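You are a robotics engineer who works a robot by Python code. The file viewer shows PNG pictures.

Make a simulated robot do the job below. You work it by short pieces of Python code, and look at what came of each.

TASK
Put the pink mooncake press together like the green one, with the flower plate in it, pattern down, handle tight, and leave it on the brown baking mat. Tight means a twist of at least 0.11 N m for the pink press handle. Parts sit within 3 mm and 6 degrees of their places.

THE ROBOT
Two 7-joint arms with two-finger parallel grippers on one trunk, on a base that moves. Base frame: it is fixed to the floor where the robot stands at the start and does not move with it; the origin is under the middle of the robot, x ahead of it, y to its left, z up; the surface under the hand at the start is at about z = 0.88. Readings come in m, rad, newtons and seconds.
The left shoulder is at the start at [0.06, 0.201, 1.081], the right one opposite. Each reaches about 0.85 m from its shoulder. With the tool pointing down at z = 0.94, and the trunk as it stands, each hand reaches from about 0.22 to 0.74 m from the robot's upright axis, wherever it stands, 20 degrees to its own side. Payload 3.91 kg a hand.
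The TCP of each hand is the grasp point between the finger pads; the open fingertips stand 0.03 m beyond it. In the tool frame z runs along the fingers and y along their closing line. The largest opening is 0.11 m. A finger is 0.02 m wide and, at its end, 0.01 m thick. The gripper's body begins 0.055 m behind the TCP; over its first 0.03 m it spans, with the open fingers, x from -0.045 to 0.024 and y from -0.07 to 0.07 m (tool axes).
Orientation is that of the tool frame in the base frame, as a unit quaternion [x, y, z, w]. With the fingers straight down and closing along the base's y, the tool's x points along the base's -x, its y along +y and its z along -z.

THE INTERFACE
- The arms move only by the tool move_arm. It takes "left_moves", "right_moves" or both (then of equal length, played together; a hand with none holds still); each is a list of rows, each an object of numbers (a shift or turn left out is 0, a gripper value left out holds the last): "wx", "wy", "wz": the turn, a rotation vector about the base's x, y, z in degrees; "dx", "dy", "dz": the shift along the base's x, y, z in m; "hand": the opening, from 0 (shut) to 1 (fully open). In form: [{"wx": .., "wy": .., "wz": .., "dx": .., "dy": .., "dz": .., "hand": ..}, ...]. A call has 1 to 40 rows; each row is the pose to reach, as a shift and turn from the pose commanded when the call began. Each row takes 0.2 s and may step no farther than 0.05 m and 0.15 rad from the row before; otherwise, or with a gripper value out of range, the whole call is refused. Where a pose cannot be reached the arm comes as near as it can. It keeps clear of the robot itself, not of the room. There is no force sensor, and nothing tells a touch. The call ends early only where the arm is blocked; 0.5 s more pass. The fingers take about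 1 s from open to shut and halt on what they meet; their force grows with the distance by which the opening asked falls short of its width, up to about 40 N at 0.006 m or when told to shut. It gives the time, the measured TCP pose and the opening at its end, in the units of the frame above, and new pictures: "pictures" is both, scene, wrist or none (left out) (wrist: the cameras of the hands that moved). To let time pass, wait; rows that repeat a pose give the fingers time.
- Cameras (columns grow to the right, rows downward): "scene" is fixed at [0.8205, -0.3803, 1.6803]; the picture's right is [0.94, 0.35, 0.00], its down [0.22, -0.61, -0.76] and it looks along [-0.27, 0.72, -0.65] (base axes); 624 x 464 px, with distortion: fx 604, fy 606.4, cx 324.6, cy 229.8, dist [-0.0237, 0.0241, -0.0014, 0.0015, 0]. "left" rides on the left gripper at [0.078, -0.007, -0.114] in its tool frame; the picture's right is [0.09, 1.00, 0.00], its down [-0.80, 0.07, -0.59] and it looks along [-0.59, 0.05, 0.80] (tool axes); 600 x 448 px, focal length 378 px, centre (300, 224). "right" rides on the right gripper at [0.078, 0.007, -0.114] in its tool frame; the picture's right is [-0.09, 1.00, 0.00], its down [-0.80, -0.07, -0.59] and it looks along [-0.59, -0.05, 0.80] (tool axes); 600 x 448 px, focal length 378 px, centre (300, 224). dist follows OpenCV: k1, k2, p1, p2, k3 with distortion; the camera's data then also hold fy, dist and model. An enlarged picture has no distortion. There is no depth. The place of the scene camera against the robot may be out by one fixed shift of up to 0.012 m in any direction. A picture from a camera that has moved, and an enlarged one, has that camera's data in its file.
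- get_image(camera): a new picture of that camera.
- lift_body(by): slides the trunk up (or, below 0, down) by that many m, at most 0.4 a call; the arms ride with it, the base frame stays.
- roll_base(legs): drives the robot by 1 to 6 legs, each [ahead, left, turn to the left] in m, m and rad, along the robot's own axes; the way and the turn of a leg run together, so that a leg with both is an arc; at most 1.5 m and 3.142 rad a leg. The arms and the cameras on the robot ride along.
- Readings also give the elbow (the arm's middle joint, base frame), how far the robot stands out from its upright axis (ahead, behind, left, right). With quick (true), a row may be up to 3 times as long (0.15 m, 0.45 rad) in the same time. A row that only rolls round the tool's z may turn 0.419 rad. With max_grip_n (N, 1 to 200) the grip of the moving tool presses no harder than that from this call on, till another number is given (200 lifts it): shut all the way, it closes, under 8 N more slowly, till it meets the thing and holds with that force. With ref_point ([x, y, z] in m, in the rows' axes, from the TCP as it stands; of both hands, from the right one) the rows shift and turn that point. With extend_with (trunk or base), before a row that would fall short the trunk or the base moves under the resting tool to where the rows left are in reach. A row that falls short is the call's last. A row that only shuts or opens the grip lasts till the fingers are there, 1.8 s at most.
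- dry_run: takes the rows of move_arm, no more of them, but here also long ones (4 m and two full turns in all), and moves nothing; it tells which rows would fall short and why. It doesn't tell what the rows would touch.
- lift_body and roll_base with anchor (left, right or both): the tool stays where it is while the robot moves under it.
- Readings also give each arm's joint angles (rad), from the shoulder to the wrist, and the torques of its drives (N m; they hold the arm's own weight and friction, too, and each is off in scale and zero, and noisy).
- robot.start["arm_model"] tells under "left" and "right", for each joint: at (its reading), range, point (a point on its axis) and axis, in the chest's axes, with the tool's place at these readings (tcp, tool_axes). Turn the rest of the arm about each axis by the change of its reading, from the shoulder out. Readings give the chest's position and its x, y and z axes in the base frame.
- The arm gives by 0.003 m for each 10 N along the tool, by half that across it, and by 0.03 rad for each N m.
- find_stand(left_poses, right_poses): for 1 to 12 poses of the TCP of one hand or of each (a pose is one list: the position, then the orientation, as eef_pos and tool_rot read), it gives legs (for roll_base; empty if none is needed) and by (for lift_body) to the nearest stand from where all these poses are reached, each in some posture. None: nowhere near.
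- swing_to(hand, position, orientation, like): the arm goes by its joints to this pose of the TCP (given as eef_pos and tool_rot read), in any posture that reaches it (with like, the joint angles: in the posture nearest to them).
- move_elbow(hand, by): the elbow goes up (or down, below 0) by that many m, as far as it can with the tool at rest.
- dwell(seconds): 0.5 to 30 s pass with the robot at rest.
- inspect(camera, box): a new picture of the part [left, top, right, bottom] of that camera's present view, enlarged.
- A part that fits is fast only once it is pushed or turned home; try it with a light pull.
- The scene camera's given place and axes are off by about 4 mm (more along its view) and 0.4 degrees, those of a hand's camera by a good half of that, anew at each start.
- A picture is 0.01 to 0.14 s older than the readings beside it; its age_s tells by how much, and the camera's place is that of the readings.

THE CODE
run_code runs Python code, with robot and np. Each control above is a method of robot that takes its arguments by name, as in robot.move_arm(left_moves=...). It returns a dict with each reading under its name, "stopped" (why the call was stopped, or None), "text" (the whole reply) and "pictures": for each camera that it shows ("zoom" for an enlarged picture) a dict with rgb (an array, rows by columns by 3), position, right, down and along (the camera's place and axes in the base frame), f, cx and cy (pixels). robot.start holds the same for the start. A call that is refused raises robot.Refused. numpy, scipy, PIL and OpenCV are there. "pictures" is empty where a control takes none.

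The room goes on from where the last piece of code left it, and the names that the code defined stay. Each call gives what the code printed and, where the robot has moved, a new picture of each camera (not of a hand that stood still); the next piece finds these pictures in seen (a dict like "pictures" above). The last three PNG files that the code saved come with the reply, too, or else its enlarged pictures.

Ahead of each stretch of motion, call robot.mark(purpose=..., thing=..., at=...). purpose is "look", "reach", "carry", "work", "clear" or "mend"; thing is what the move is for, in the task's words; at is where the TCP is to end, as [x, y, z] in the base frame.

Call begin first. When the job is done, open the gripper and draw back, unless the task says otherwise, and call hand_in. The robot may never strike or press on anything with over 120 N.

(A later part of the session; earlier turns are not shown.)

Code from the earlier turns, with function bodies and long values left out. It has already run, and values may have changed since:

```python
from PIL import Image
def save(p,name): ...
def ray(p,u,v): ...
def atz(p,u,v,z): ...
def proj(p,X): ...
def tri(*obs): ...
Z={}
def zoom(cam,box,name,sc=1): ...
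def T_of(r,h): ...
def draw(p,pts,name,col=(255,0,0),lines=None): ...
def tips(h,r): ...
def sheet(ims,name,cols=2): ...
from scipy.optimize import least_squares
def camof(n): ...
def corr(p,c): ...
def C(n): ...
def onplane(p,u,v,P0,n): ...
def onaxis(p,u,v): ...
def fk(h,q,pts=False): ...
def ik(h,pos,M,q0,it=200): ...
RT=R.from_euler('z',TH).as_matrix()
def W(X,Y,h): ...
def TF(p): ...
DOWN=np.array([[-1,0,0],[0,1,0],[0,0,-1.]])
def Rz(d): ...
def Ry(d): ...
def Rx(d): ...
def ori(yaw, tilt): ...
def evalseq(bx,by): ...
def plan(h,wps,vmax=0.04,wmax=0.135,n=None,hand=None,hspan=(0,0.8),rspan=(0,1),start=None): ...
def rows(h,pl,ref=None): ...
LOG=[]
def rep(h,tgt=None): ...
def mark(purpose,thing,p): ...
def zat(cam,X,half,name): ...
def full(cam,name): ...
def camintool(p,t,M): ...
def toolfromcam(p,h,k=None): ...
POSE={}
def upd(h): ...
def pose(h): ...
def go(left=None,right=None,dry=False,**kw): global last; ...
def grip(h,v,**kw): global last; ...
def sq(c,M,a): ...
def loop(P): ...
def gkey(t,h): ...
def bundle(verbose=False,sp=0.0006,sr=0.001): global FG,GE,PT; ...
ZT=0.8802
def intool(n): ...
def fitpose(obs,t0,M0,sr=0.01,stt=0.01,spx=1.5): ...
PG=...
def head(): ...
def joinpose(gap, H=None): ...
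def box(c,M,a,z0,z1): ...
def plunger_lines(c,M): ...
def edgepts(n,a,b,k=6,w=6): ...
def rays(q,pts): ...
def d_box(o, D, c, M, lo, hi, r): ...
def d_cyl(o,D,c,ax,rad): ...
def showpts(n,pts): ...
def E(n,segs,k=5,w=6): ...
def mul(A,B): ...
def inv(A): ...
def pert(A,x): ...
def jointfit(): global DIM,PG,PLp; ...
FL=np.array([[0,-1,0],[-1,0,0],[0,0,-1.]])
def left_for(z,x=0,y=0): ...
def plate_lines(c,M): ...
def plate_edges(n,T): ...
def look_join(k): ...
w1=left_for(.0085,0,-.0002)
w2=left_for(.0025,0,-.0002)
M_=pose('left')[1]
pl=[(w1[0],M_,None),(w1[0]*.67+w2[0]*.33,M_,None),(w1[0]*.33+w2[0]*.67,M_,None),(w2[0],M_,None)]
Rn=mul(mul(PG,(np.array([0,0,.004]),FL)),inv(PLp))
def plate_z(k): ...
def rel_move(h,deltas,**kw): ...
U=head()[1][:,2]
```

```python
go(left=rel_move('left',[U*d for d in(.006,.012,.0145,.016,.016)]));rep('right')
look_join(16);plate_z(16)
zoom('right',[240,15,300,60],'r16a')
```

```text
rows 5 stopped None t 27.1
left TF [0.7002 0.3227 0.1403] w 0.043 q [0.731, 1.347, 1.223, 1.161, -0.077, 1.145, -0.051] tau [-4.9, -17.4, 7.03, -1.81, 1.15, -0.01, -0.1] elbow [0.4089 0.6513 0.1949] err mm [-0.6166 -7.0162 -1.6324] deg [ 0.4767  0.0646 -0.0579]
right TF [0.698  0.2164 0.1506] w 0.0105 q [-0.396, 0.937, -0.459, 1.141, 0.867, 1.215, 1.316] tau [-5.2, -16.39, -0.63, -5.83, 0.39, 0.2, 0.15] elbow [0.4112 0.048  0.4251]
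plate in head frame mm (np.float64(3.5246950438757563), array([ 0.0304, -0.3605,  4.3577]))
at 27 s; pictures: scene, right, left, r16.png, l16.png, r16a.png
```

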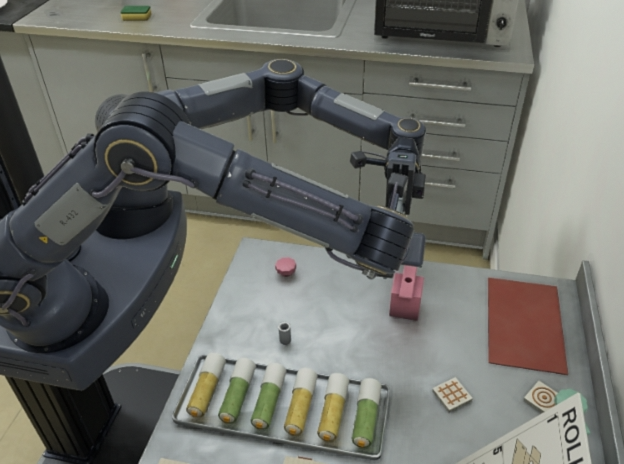

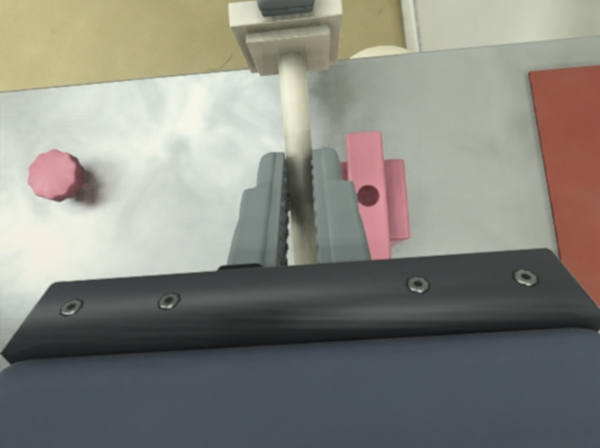

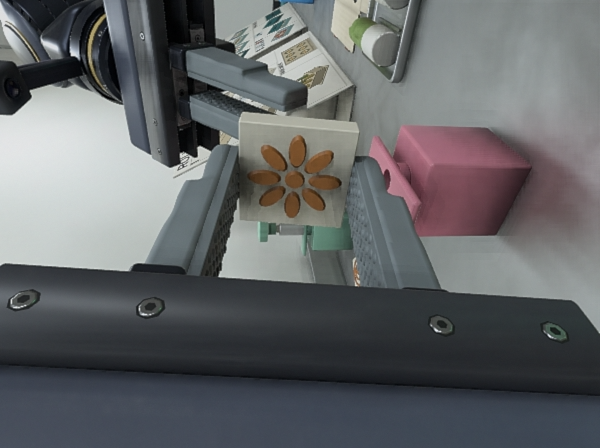

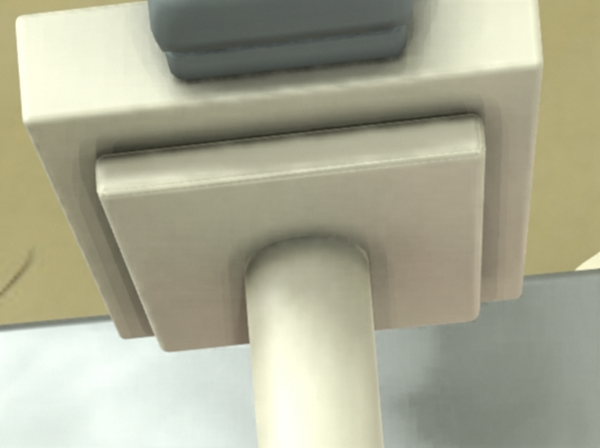

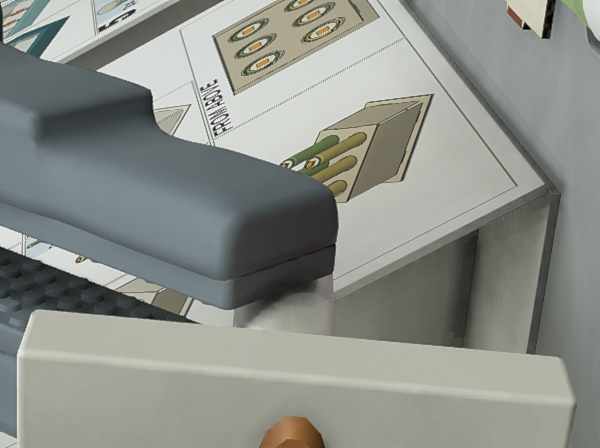

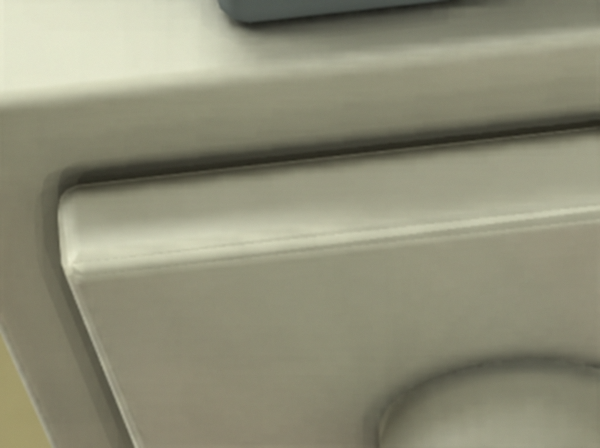

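```python
from scipy.spatial import cKDTree
def boxpts(lo,hi,st=.006):
    g=[np.linspace(a,b,max(2,int(np.ceil((b-a)/st))+1)) for a,b in zip(lo,hi)];P=np.stack(np.meshgrid(*g,indexing='ij'),-1).reshape(-1,3)
    return P[(np.isclose(P,lo)|np.isclose(P,hi)).any(1)]
def cylpts(r,z0,z1,st=.006):
    return np.array([[r*np.cos(a),r*np.sin(a),z] for a in np.linspace(0,2*np.pi,max(8,int(2*np.pi*r/st)),endpoint=False) for z in np.linspace(z0,z1,max(2,int(abs(z1-z0)/st)+1))])
def gripper(w):
    P=[boxpts([-.024,-.068,-.10],[.024,.068,-.055]),boxpts([-.045,-.022,-.10],[-.024,.022,-.055]),cylpts(.045,-.25,-.10,.01),boxpts([.04,-.008,-.128],[.075,.008,-.112])]
    cam=boxpts([-.013,-.022,-.026],[.013,.022,0])@Ry(-36.4).T+[.078,0,-.114];P.append(cam)
    for s in(-1,1):
        P+=[boxpts([-.01,w/2,.008],[.01,w/2+.01,.03],.004)*[1,s,1],boxpts([-.011,w/2,-.055],[.011,w/2+.016,.008],.005)*[1,s,1]]
    return np.vstack(P)
def xf(T,P): return P@T[1].T+T[0]
PLUNGER=np.vstack([boxpts([-.022,-.022,.004],[.022,.022,.0155],.004),cylpts(.006,-.1075,0,.004)])
BODY=np.vstack([boxpts([-.025,-.025,0],[.025,.025,.059],.004),boxpts([-.011,-.04,.066],[.011,.04,.071],.004)])
BodyT=(W(.7365,.237,0),RT@Rz(-1.6))
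OTHER=np.vstack([cylpts(.0103,0,.034,.004)+W(.545,.1257,0),cylpts(.02,0,.023,.004)+W(.5068,.2824,0),xf((W(0,0,0),RT),boxpts([.41,-.15,0],[.73,.07,.04],.01))])
def table_clear(P):
    q=P@RT;m=(q[:,1]<.37)&(q[:,0]>.39);return (q[m,2]-ZT).min() if m.any() else 9
def clear(pl,pts,obs):
    t=cKDTree(obs);return np.round([t.query(xf(r,pts))[0].min() for r in pl],3),np.round(min(table_clear(xf(r,pts)) for r in pl),4)
def clear2(a,pa,b,pb):
    n=max(len(a),len(b));a=a+[a[-1]]*(n-len(a));b=b+[b[-1]]*(n-len(b))
    return np.round([cKDTree(xf(x,pa)).query(xf(y,pb))[0].min() for x,y in zip(a,b)],3)
AS=np.array([.66,.19]);ASyaw=0
def stand(hh): return mul((W(*AS,.0155+hh),ori(ASyaw,0)),inv(PG))
s1=stand(.055);s2=stand(.008);print(TF(s2[0]))
pR,MR=pose('right');pLl,ML=pose('left')
plR=[(pR,MR,None)]*4+plan('right',[(s1[0]+[0,0,.005],s1[1]),s2],vmax=.03)
Mb=ori(-90-1.6,55);Gb=BodyT[0]+BodyT[1]@np.array([0,.028,.038]);preB=Gb-Mb[:,2]*.065
b1=pLl+U*.045
plL=[(pLl-U*.002,ML,.6),(pLl-U*.002,ML,.6)]+plan('left',[(b1,ML),(preB,Mb)],vmax=.03,wmax=.11)
hr=np.vstack([gripper(.0105),xf(PG,PLUNGER)]);obs=np.vstack([xf(BodyT,BODY),OTHER])
print(clear(plR,hr,obs));print(clear(plL,gripper(.066),obs));print(clear2(plR,hr,plL,gripper(.066)))
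go(left=plL,right=plR,dry=True)
```

```text
[0.6364 0.1903 0.0927]
(array([0.047, 0.047, 0.047, 0.047, 0.046, 0.043, 0.042, 0.042, 0.044,
       0.043, 0.042, 0.043, 0.044, 0.044, 0.044, 0.044, 0.042, 0.041,
       0.038, 0.035, 0.031, 0.029, 0.029, 0.029]), np.float64(0.008))
(array([0.034, 0.034, 0.043, 0.066, 0.073, 0.073, 0.072, 0.071, 0.069,
       0.067, 0.065, 0.061, 0.057, 0.052, 0.045, 0.039, 0.033, 0.028,
       0.025, 0.025]), np.float64(0.0499))
[0.01  0.01  0.01  0.029 0.036 0.038 0.04  0.041 0.044 0.049 0.054 0.059
 0.064 0.07  0.075 0.078 0.077 0.075 0.073 0.074 0.077 0.079 0.087 0.09 ]
24 every row is in reach
at 27 s; pictures: scene
```

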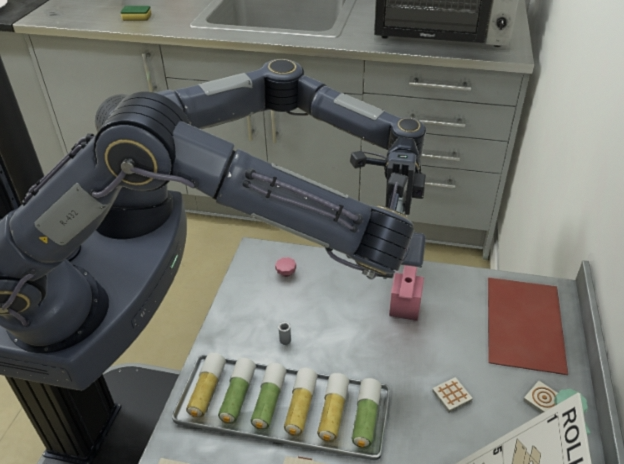

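```python
mark('clear','flower plate',pLl)
go(left=[(pLl-U*.002,ML,.6)]*2)
pR,MR=pose('right');pLl,ML=pose('left')
plR=[(pR,MR,None)]*2+plan('right',[(s1[0]+[0,0,.005],s1[1]),s2],vmax=.03)
plL=plan('left',[(pLl+U*.045,ML),(preB,Mb)],vmax=.03,wmax=.11)
mark('carry','plunger with flower plate',s2[0])
go(left=plL,right=plR)
Hd=mul(pose('right'),PG);print(TF(Hd[0]),RT.T@Hd[1])
def plunger_lines(c,M): return box(c,M,.017,0,.004)+box(c,M,.022,.0043,.0138)+[(c,c-M[:,2]*.1075)]
ims=[]
for cam,n,half in(('scene','s17',65),('left','l17',130),('right','r17',200)):
    p=zat(cam,Hd[0]+[0,0,.03],half,n);ims.append(draw(p,[],None,lines=plunger_lines(*Hd)))
sheet(ims,'A.png')
```

```text
rows 2 stopped None t 27.9
left TF [0.7007 0.3225 0.1404] w 0.0657 q [0.73, 1.349, 1.222, 1.159, -0.075, 1.145, -0.051] tau [-6.34, -16.52, 6.81, -0.32, 1.05, 0.11, -0.07] elbow [0.4097 0.6496 0.194 ] err mm [0.4593 1.7954 0.3474] deg [-0.0536  0.0608  0.004 ]
rows 22 stopped None t 32.9
left TF [0.7387 0.3183 0.0768] w 0.0657 q [0.539, 1.405, 1.285, 0.923, -0.66, 1.295, -1.375] tau [-7.29, -18.09, 6.11, -0.31, 0.89, -0.07, -0.09] elbow [0.4487 0.5979 0.1956] err mm [-0.0465  0.0581  1.5516] deg [-0.1367  0.0388 -0.1605]
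right TF [0.6373 0.1929 0.0938] w 0.0105 q [-1.243, 1.087, -0.983, 1.972, -0.01, -0.176, 0.71] tau [-3.5, -12.25, -3.98, -4.33, 0.06, -0.76, 0.13] elbow [0.2571 0.2289 0.4456] err mm [0.8855 2.6606 1.0625] deg [0.1652 0.2371 0.0589]
[0.6606 0.1929 0.0245] [[-1.     -0.001  -0.0041]
 [-0.001   1.      0.0029]
 [ 0.0041  0.0029 -1.    ]]
at 33 s; pictures: scene, right, left, A.png
```

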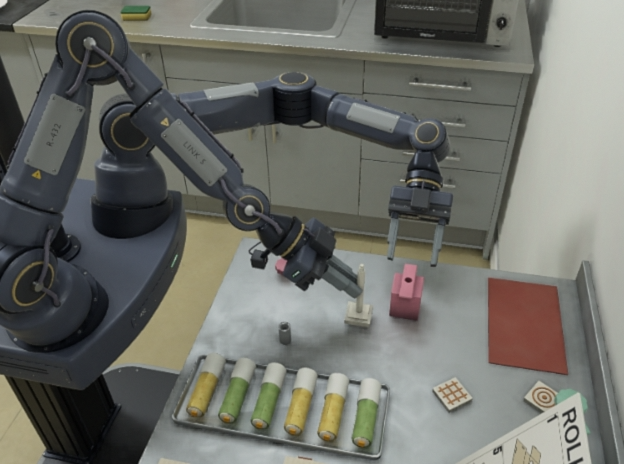

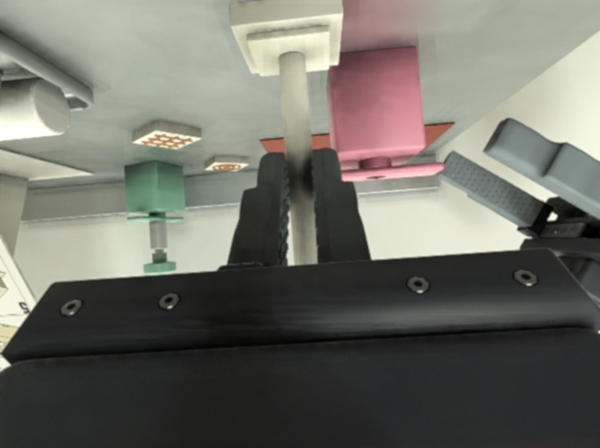

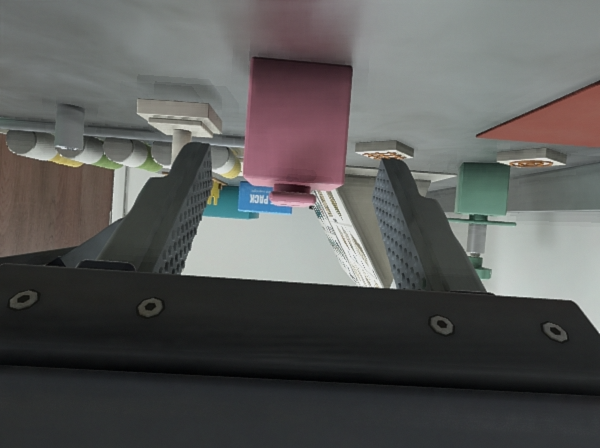

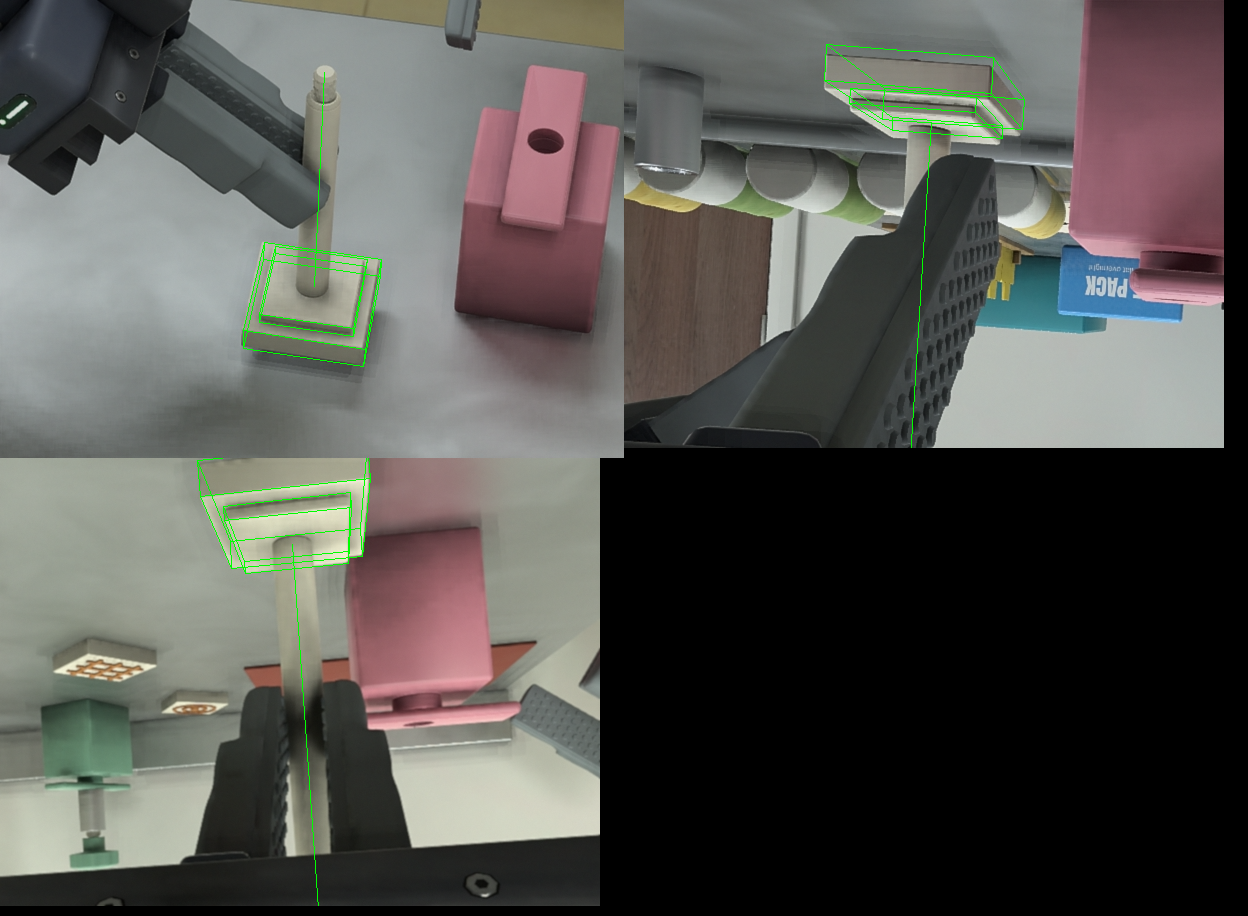

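```python
zoom('left',[425,150,535,290],'l17g');zoom('left',[235,50,375,215],'l17b');zoom('right',[315,35,455,190],'r17b')
g=Image.fromarray(Z['l17g']['rgb']).rotate(180)
T17=dict(POSE)
mark('carry','plunger with flower plate',pose('right')[0]-[0,0,.0095])
go(right=rel_move('right',[np.array([0,0,-d]) for d in(.004,.008,.0102,.0102)]))
Hd=mul(pose('right'),PG);print(TF(Hd[0]))
zoom('left',[125,80,235,150],'l18');sheet([g,Image.fromarray(Z['l18']['rgb']).rotate(180),Image.fromarray(Z['l17b']['rgb']),Image.fromarray(Z['r17b']['rgb'])],'A.png')
```

```text
rows 4 stopped None t 34.3
right TF [0.6355 0.1916 0.0834] w 0.0105 q [-1.234, 1.114, -0.974, 1.979, 0.002, -0.204, 0.717] tau [-3.74, -12.6, -3.94, -4.19, 0.06, -0.62, 0.14] elbow [0.2581 0.2327 0.4429] err mm [-1.8193 -1.3279 -0.1982] deg [-0.0085  0.0413 -0.082 ]
[0.6587 0.1915 0.0141]
at 34 s; pictures: scene, right, r17b.png, l18.png, A.png
```

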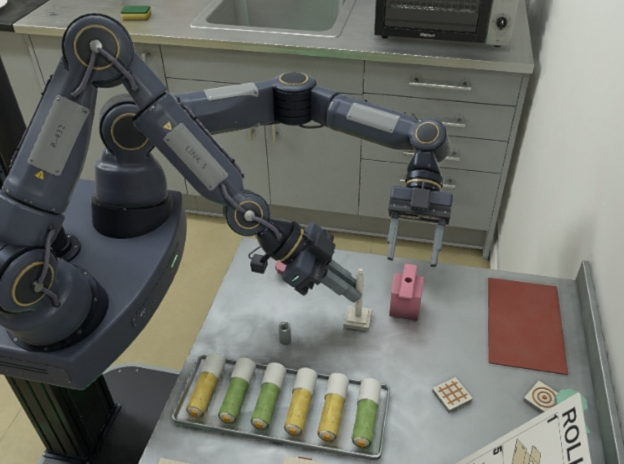

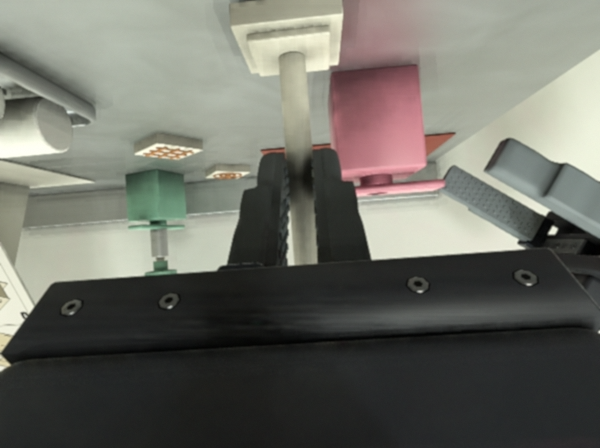

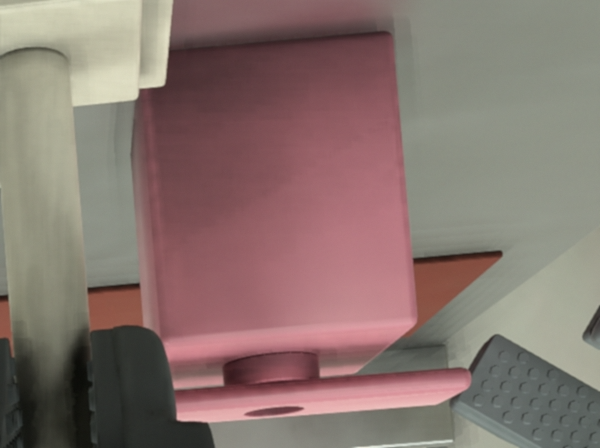

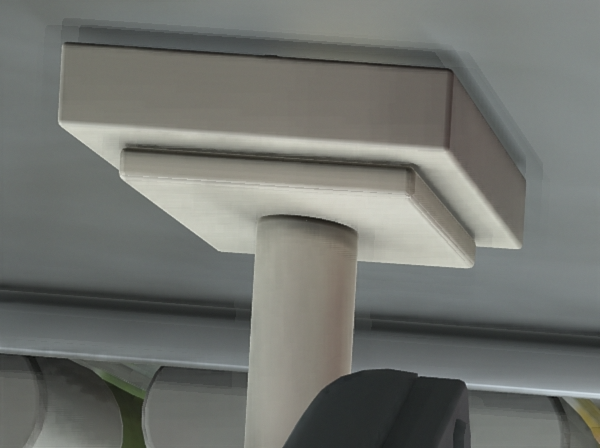

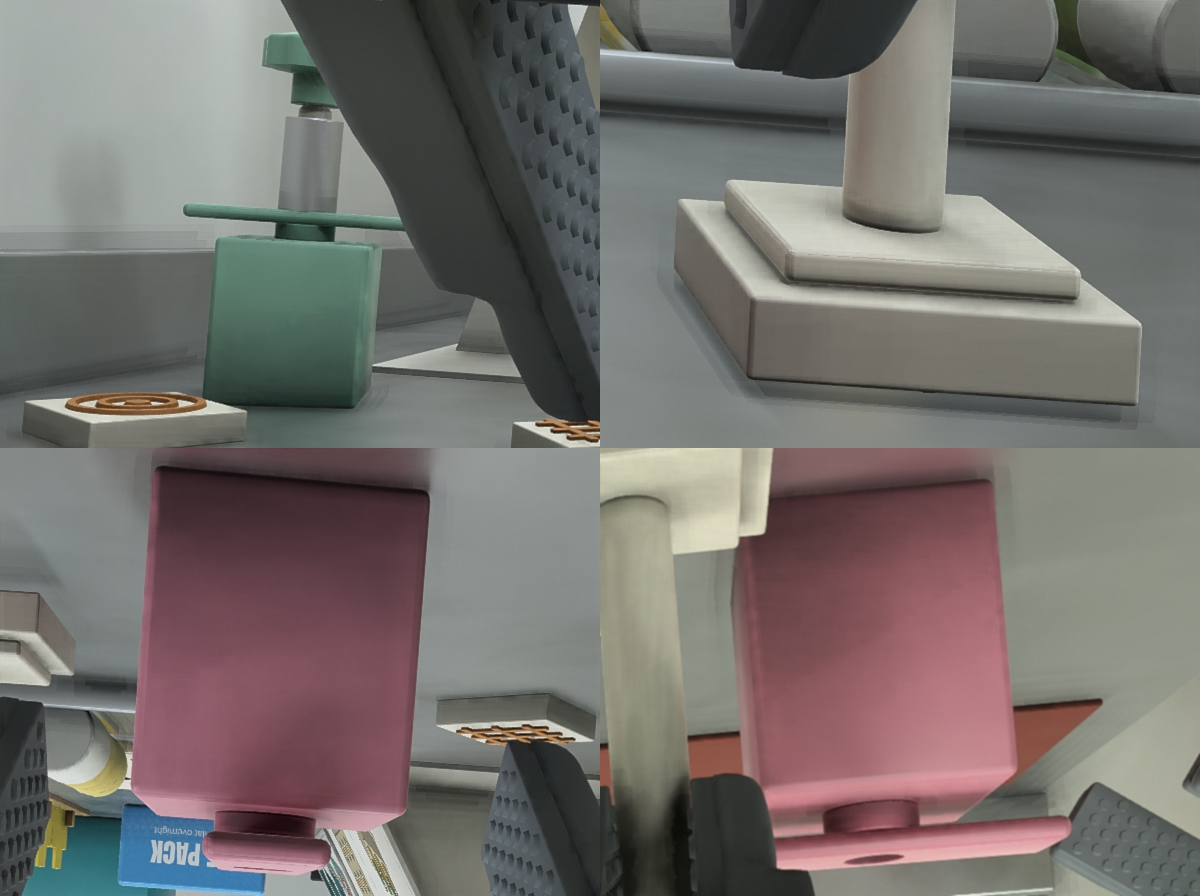

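```python
p=C('l18');Yn=RT[:,1]
for uv in[(63,43),(453,69),(59,122),(450,147)]:print(TF(onplane(p,*uv,W(.66,.1917+.022,0),Yn)))
p=C('l17b')
for uv in[(156,18),(431,43),(132,340),(408,365)]:print('body',TF(onplane(p,*uv,W(.7365,.262,0),Yn)))
print(Z['l18']['position'],Z['l17b']['position'])
```

```text
[0.6368 0.2137 0.0029]
[0.6804 0.2137 0.0023]
[0.6369 0.2137 0.0118]
[0.6807 0.2137 0.011 ]
body [0.7126 0.262  0.0015]
body [0.7624 0.262  0.0018]
body [0.7125 0.262  0.0594]
body [0.7628 0.262  0.0601]
[0.6545 0.5672 0.9581] [0.6545 0.5672 0.9582]
at 34 s; pictures: none, as the robot has not moved
```

```python
p=C('r3_body');c=[TF(atz(p,*uv,ZT+.058)) for uv in[(161,132),(414,113),(446,354),(180,366)]];print(np.array(c),np.mean(c,0))
d=c[1]+c[2]-c[0]-c[3];e=c[0]+c[1]-c[2]-c[3];byaw=(np.degrees(np.arctan2(d[1],d[0]))+np.degrees(np.arctan2(-e[0],e[1])))/2;print(byaw)
BodyT=(W(.7373,.237,0),RT@Rz(byaw));Mb=ori(-90+byaw,55);Gb=BodyT[0]+BodyT[1]@np.array([0,.026,.038])
pR,MR=pose('right')
SP=W(.545,.1257,0);preS=SP+[0,0,.085]
plR=plan('right',[(pR-MR[:,2]*.04,MR),(preS,ori(0,0))],vmax=.03,hand=.36)
plR=[(a,b,None) for a,b,c in plR]
plL=plan('left',[(Gb,Mb)],vmax=.016)
PS=(W(.6595,.1917,.0155),ori(0,0));obs=np.vstack([xf(PS,PLUNGER),OTHER])
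print(clear(plR,gripper(.04),obs));print(clear(plL,gripper(.066),np.vstack([obs,xf(BodyT,BODY)])))
mark('clear','plunger with flower plate',pR)
go(right=[(pR+[0,0,.0003],MR,.36)])
mark('reach','pink press body and sleeve',Gb)
go(left=plL,right=plan('right',[(pose('right')[0]-MR[:,2]*.04,MR),(preS,ori(0,0))],vmax=.03))
```

```text
[[0.7121 0.2621 0.058 ]
 [0.7619 0.261  0.058 ]
 [0.7606 0.2112 0.058 ]
 [0.7106 0.213  0.058 ]] [0.7363 0.2368 0.058 ]
-1.6215163743018453
(array([0.014, 0.022, 0.032, 0.04 , 0.049, 0.045, 0.036, 0.03 , 0.024,
       0.023]), np.float64(0.055))
(array([0.022, 0.013, 0.008, 0.008, 0.008, 0.008]), np.float64(0.0126))
rows 1 stopped None t 35.3
right TF [0.6345 0.1919 0.0865] w 0.0393 q [-1.236, 1.114, -0.974, 1.976, 0.002, -0.199, 0.717] tau [-3.66, -11.64, -4.09, -3.89, 0.12, -0.66, 0.14] elbow [0.2581 0.2327 0.4429] err mm [-1.0527  0.3101  2.7731] deg [-0.1273 -0.0233 -0.0163]
rows 10 stopped None t 37.7
left TF [0.7384 0.2635 0.036 ] w 0.0657 q [0.473, 1.485, 1.234, 0.932, -0.681, 1.176, -1.368] tau [-7.63, -17.58, 6.25, -0.15, 0.91, -0.02, -0.08] elbow [0.4677 0.5711 0.175 ] err mm [ 0.3652  0.5146 -1.9807] deg [-0.1717  0.0229 -0.2045]
right TF [0.5468 0.1248 0.0828] w 0.0393 q [-0.747, 0.691, -0.56, 1.787, 0.016, 0.843, 0.265] tau [-4.69, -9.91, 0.32, -5.6, 0.08, 0.1, 0.16] elbow [0.318  0.0616 0.4978] err mm [ 1.7742 -0.8676 -2.2336] deg [ 0.0246  0.2436 -0.1164]
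at 38 s; pictures: scene, right, left
```

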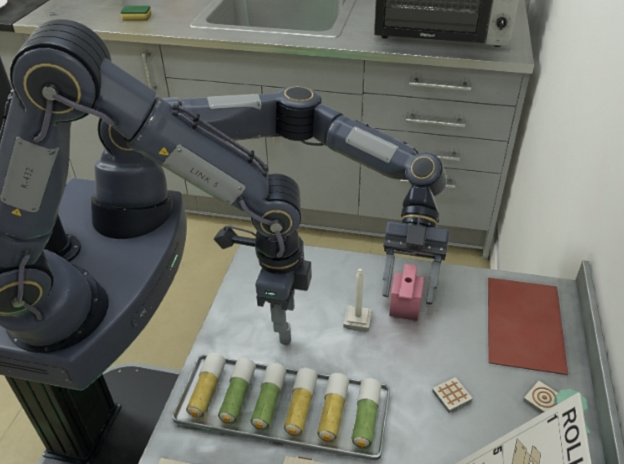

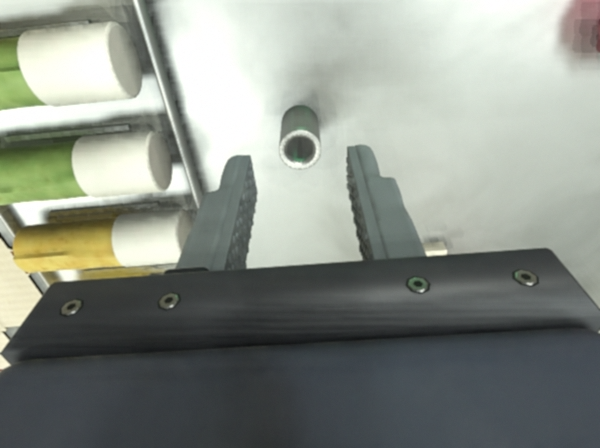

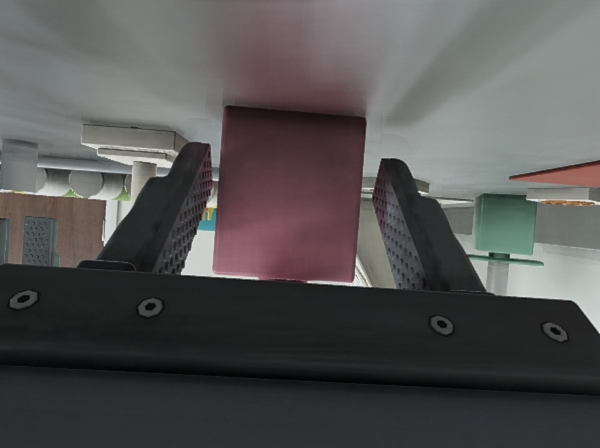

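```python
zoom('scene',[322,260,402,338],'s19');zoom('left',[70,110,210,210],'l19');zoom('right',[260,95,340,180],'r19')
sheet([draw(C('s19'),[],None,lines=plunger_lines(*PS)),draw(C('l19'),[],None,lines=plunger_lines(*PS)),draw(C('r19'),[SP+[0,0,.0345],SP],None)],'A.png')
```

```text
at 38 s; pictures: l19.png, r19.png, A.png
```

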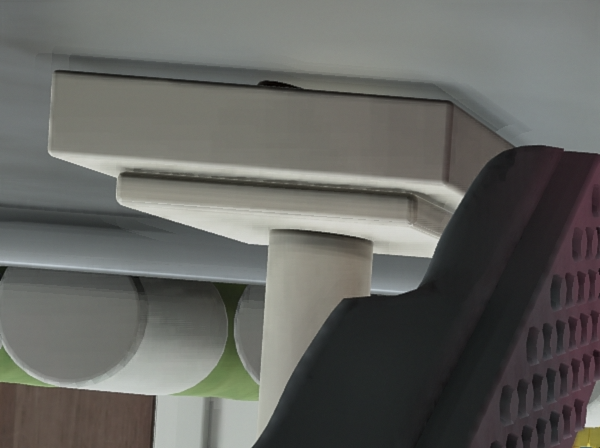

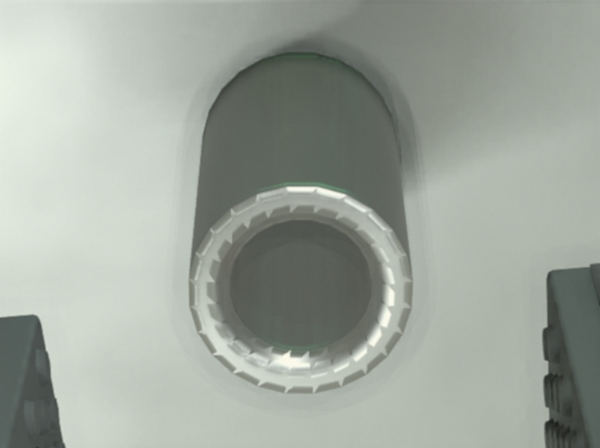

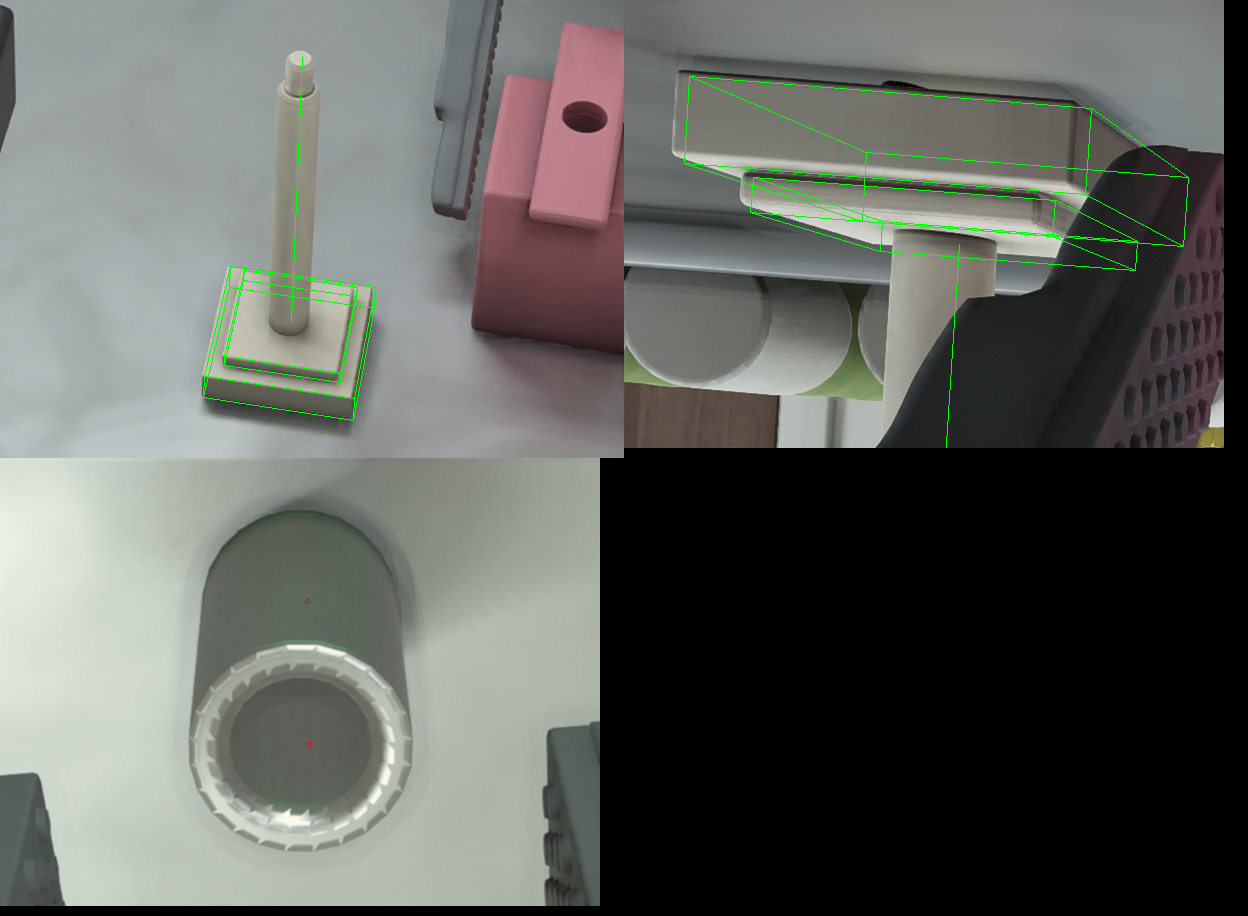

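```python
sp=atz(C('r19'),301,289,ZT+.0345);print(TF(sp))
Gs=np.r_[sp[:2],ZT+.0425]
plR=plan('right',[(Gs,ori(0,0))],vmax=.014)
pl_,ML=pose('left')
plL=rel_move('left',[RT@np.array([-.0013,0,.0015])*f for f in(.5,1)])
mark('reach','sleeve',Gs)
go(left=plL,right=plR)
zoom('right',[250,130,350,230],'r20');zoom('left',[195,90,385,290],'l20')
last=robot.move_arm(left_moves=[dict(hand=0.)],right_moves=[dict(hand=0.)]);LOG.append(last);upd('left');upd('right');rep('left');rep('right')
zoom('right',[250,130,350,230],'r21');zoom('left',[195,90,385,290],'l21');zoom('scene',[372,250,456,324],'s21');T21=dict(POSE)
sheet([Image.fromarray(Z[n]['rgb']) for n in('r20','r21','l21','s21')],'A.png')
```

```text
[0.5452 0.1249 0.0345]
rows 5 stopped None t 39.0
left TF [0.736  0.2631 0.0385] w 0.0657 q [0.48, 1.48, 1.234, 0.949, -0.681, 1.169, -1.361] tau [-7.18, -18.08, 6.16, 0.22, 0.88, -0.1, -0.05] elbow [0.4609 0.5782 0.1765] err mm [-1.1353 -0.4414  0.9605] deg [ 0.1422 -0.0866 -0.0573]
right TF [0.5437 0.1259 0.0424] w 0.0393 q [-0.703, 0.766, -0.532, 1.827, 0.035, 0.717, 0.253] tau [-4.73, -11.67, 0.19, -4.06, 0.04, -0.1, 0.18] elbow [0.3381 0.0759 0.4855] err mm [-1.5343  1.0209 -0.1385] deg [ 0.0647 -0.1975 -0.272 ]
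left TF [0.7374 0.2631 0.0385] w 0.0505 q [0.475, 1.478, 1.23, 0.946, -0.681, 1.173, -1.36] tau [-7.43, -18.51, 6.33, 0.16, 0.88, -0.17, -0.06] elbow [0.463  0.5738 0.1769]
right TF [0.5439 0.1253 0.0428] w 0.0194 q [-0.703, 0.764, -0.532, 1.827, 0.033, 0.721, 0.251] tau [-4.78, -11.37, 0.16, -4.39, 0.03, -0.04, 0.16] elbow [0.3381 0.0759 0.4855]
at 40 s; pictures: scene, right, left, l21.png, s21.png, A.png
```

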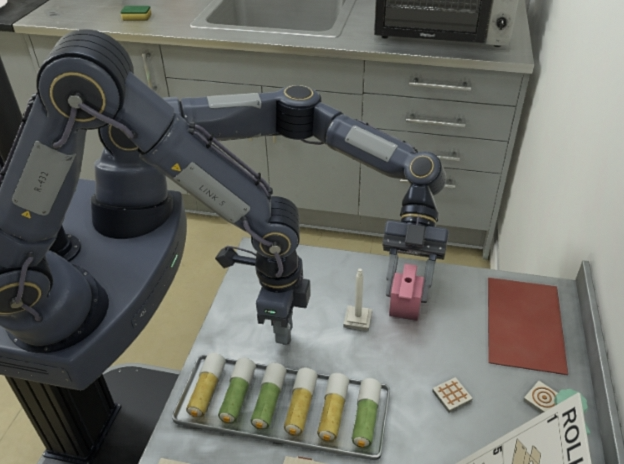

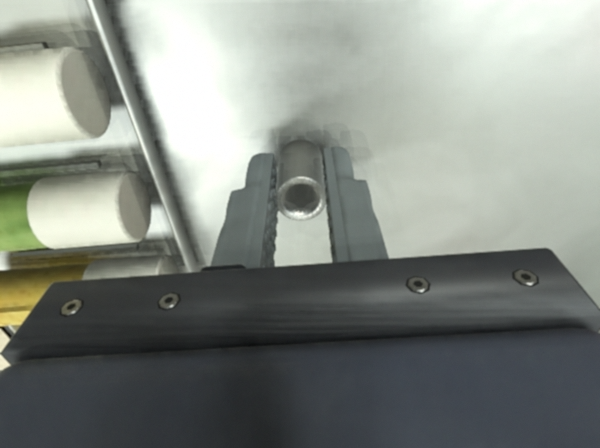

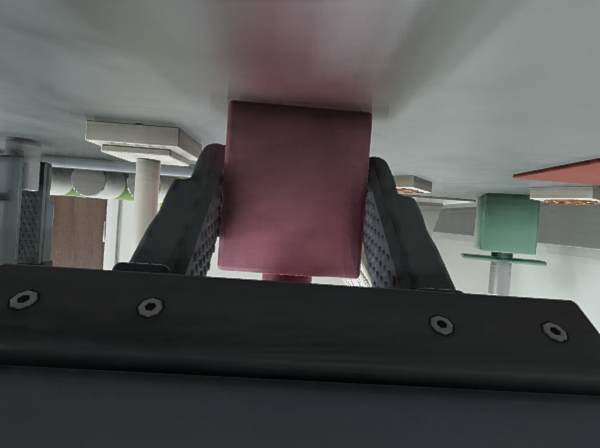

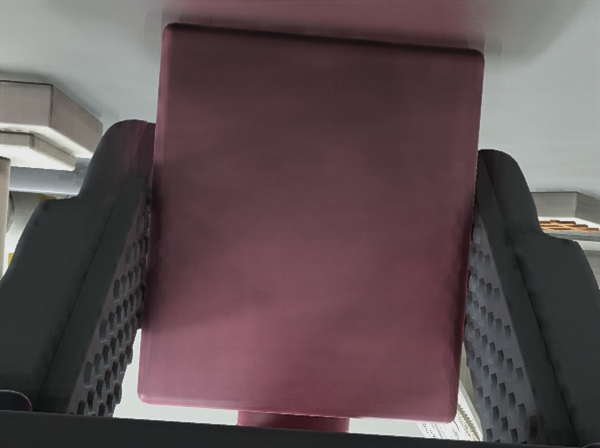

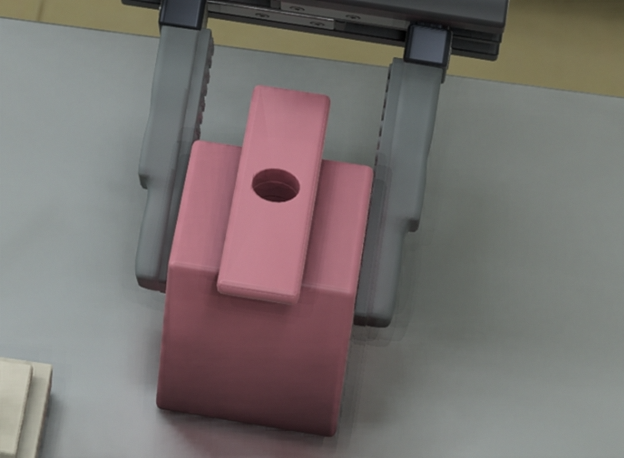

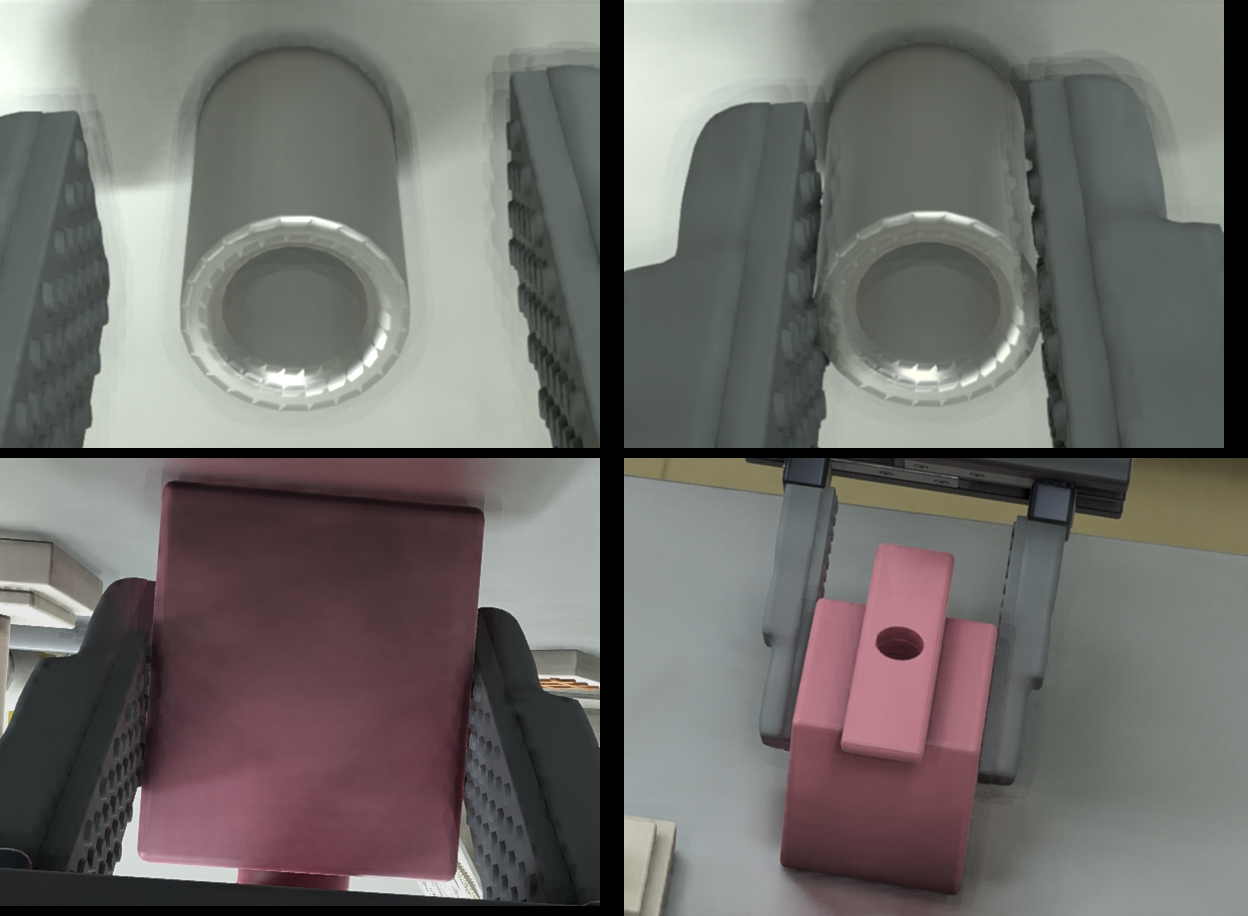

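```python
e_l21=E('l21',[((185,24),(465,48)),((162,40),(156,115)),((484,65),(478,140)),((141,345),(138,390)),((461,370),(457,410)),((155,405),(230,409)),((360,418),(440,422))],k=4,w=5)
e_s21=E('s21',[((166,300),(157,395)),((170,411),(320,434)),((353,330),(337,425)),((372,180),(362,250)),((205,142),(235,145)),((330,162),(362,165))],k=4,w=4)
e_s19=E('s19',[((208,396),(345,416)),((227,270),(204,365)),((371,312),(354,405)),((235,267),(265,271)),((320,280),(365,286))],k=4,w=4)
e_s19r=E('s19',[((277,110),(272,260)),((319,110),(313,260))],k=5,w=4)
e_l19=E('l19',[((54,85),(49,140)),((70,70),(240,83)),((320,89),(430,99))],k=4,w=4)
e_l19r=E('l19',[((267,255),(259,410)),((372,260),(371,285))],k=4,w=4)
sheet([showpts('l21',e_l21),showpts('s21',e_s21),showpts('s19',e_s19+e_s19r),showpts('l19',e_l19+e_l19r)],'A.png')
def Ty(x,y,h,yaw): return (W(x,y,h),RT@Rz(np.degrees(yaw)))
def bbox(T,ry,a,hh): return d_box(*ry,*T,[-a,-a,0],[a,a,hh],.0015)
ry_s=rays(C('s21'),e_s21);ry_l=rays(intool('l21'),e_l21)
def res(x):
    T=Ty(x[0],x[1],0,x[2]);Tl=pert(T21['left'],x[5:11])
    return np.r_[bbox(T,ry_s,x[3],x[4])/.0002,bbox(mul(inv(Tl),T),ry_l,x[3],x[4])/.0001,x[5:8]/.001,x[8:11]/.003,(x[3]-.0255)/.0003]
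s=least_squares(res,np.r_[.737,.237,-.028,.0255,.059,np.zeros(6)],x_scale=.001,loss='soft_l1');x=s.x;print(x[:2],np.degrees(x[2]),x[3:]*1000,s.cost)
BodyT=Ty(x[0],x[1],0,x[2]);BA,BH=x[3:5];TL21=pert(T21['left'],x[5:11]);BT=mul(inv(TL21),BodyT)
def pbox(T,ry): return d_box(*ry,*T,[-.022,-.022,.0016],[.022,.022,.0111],.00075)
r1=rays(C('s19'),e_s19);r2=rays(C('s19'),e_s19r);r3=rays(C('l19'),e_l19);r4=rays(C('l19'),e_l19r)
def res(x):
    T=Ty(x[0],x[1],0,x[2]);o=x[3:6]
    return np.r_[pbox(T,r1)/.0002,d_cyl(*r2,T[0],T[1][:,2],.006)/.0002,pbox(T,(r3[0]+o,r3[1]))/.00015,d_cyl(r4[0]+o,r4[1],T[0],T[1][:,2],.006)/.00015,o/.001]
s=least_squares(res,np.r_[.659,.1915,0,0,0,0],x_scale=.001,loss='soft_l1');x=s.x;print(x[:2],np.degrees(x[2]),x[3:]*1000,s.cost)
PlT=Ty(x[0],x[1],0,x[2])
```

```text
[0.7364 0.2366] -1.5559643281542284 [25.3734 59.565  -0.1525  0.5587 -0.2977 -2.3143 -0.4011  1.2271] 11.450234356991817
[0.6585 0.192 ] 0.5064522968859783 [0.6605 0.2077 0.7345] 36.484749674024656
at 40 s; pictures: A.png
```

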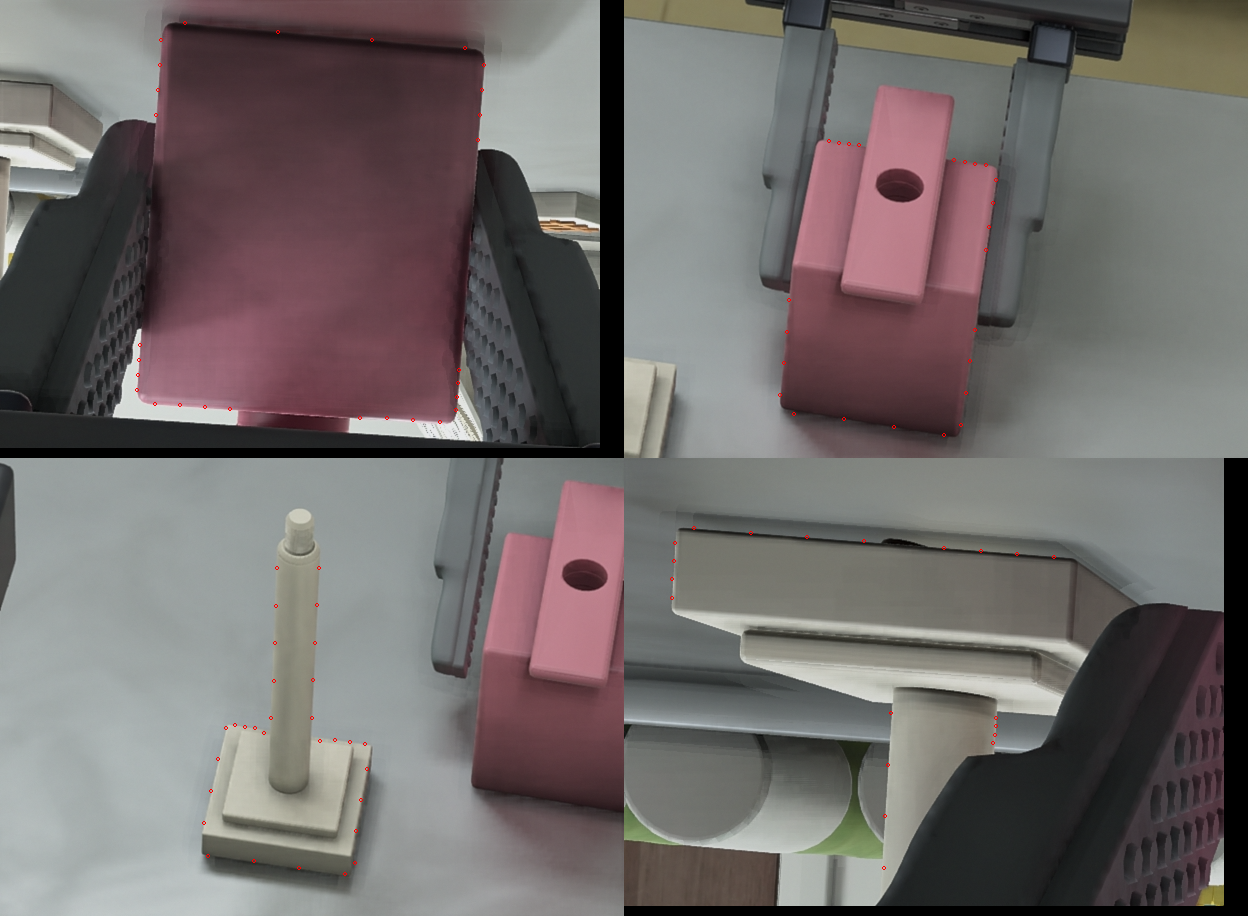

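```python
def retarget(h,true_cur,new):
    p,M=pose(h);return p+new[0]-true_cur[0],new[1]@true_cur[1].T@M
def body_at(x,y,hh,yaw,cur): return retarget('left',cur,mul(Ty(x,y,hh,np.radians(yaw)),inv(BT)))
wp=[body_at(.735,.235,.06,-1.3,TL21),body_at(.712,.222,.128,-.5,TL21),body_at(.672,.199,.137,.3,TL21),body_at(.6585,.192,.118,.3,TL21),body_at(.6585,.192,.076,.3,TL21)]
plL=plan('left',wp,vmax=.022)
waitS=W(.555,.135,.165)
plR=plan('right',[(waitS,ori(0,0))],vmax=.03)
PS=(PlT[0]+[0,0,.0155],PlT[1]@DOWN);obs=xf(PS,PLUNGER)
print(clear(plL,np.vstack([gripper(.05),xf(BT,BODY[BODY[:,2]>0.0001])]),obs));print(clear2(plL,gripper(.05),plR,gripper(.02)))
print([np.round(TF(mul(r[:2],BT)[0]),3) for r in plL])
go(left=plL,right=plR,dry=True)
```

```text
(array([0.03 , 0.036, 0.049, 0.047, 0.042, 0.034, 0.024, 0.016, 0.018,
       0.019, 0.019, 0.019, 0.012]), np.float64(0.0114))
[0.145 0.142 0.138 0.133 0.126 0.115 0.101 0.081 0.062 0.05  0.055 0.067
 0.072]
[array([0.736, 0.236, 0.007]), array([0.736, 0.236, 0.027]), array([0.735, 0.235, 0.049]), array([0.734, 0.234, 0.071]), array([0.73 , 0.231, 0.092]), array([0.723, 0.228, 0.112]), array([0.711, 0.221, 0.129]), array([0.693, 0.211, 0.134]), array([0.674, 0.2  , 0.137]), array([0.66 , 0.192, 0.125]), array([0.659, 0.192, 0.103]), array([0.659, 0.192, 0.083]), array([0.659, 0.192, 0.076])]
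13 every row is in reach
at 40 s; pictures: scene
```

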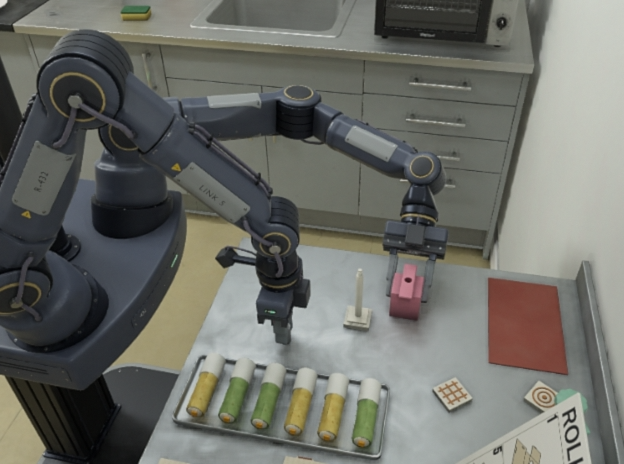

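```python
wp=[body_at(.735,.235,.06,-1.3,TL21),body_at(.712,.222,.133,-.5,TL21),body_at(.672,.199,.142,.3,TL21),body_at(.6585,.192,.120,.3,TL21),body_at(.6585,.192,.076,.3,TL21)]
plL=plan('left',wp,vmax=.02)
mark('carry','pink press body',wp[-1][0])
go(left=plL,right=plR)
zoom('scene',[310,228,420,340],'s22');zoom('left',[200,0,400,150],'l22')
Bc=mul(pose('left'),BT);print(TF(Bc[0]),RT.T@Bc[1])
def body_lines(c,M): return box(c,M,BA,0,BH)+[(c,c+M[:,2]*.071)]
sheet([draw(C(n),[],None,lines=body_lines(*Bc)+plunger_lines(*PS)) for n in('s22','l22')],'A.png')
```

```text
rows 15 stopped None t 43.7
left TF [0.6584 0.2191 0.1151] w 0.0505 q [0.555, 1.278, 1.253, 1.412, -0.688, 0.935, -1.037] tau [-6.37, -15.73, 7.3, -0.71, 0.69, -0.46, -0.07] elbow [0.4392 0.6093 0.2353] err mm [-0.2169  0.5546  0.547 ] deg [-0.1475  0.0705  0.0763]
right TF [0.5548 0.1355 0.1643] w 0.0194 q [-0.822, 0.585, -0.572, 1.651, -0.033, 1.089, 0.316] tau [-4.49, -9.72, 0.12, -6.33, 0.08, 0.02, 0.16] elbow [0.2871 0.0458 0.5135] err mm [-0.2472  0.4615 -0.7249] deg [ 0.0359 -0.1315  0.2629]
[0.6583 0.192  0.0769] [[ 1.     -0.0053  0.0013]
 [ 0.0053  1.      0.0002]
 [-0.0013 -0.0002  1.    ]]
at 44 s; pictures: scene, right, left, s22.png, l22.png, A.png
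```

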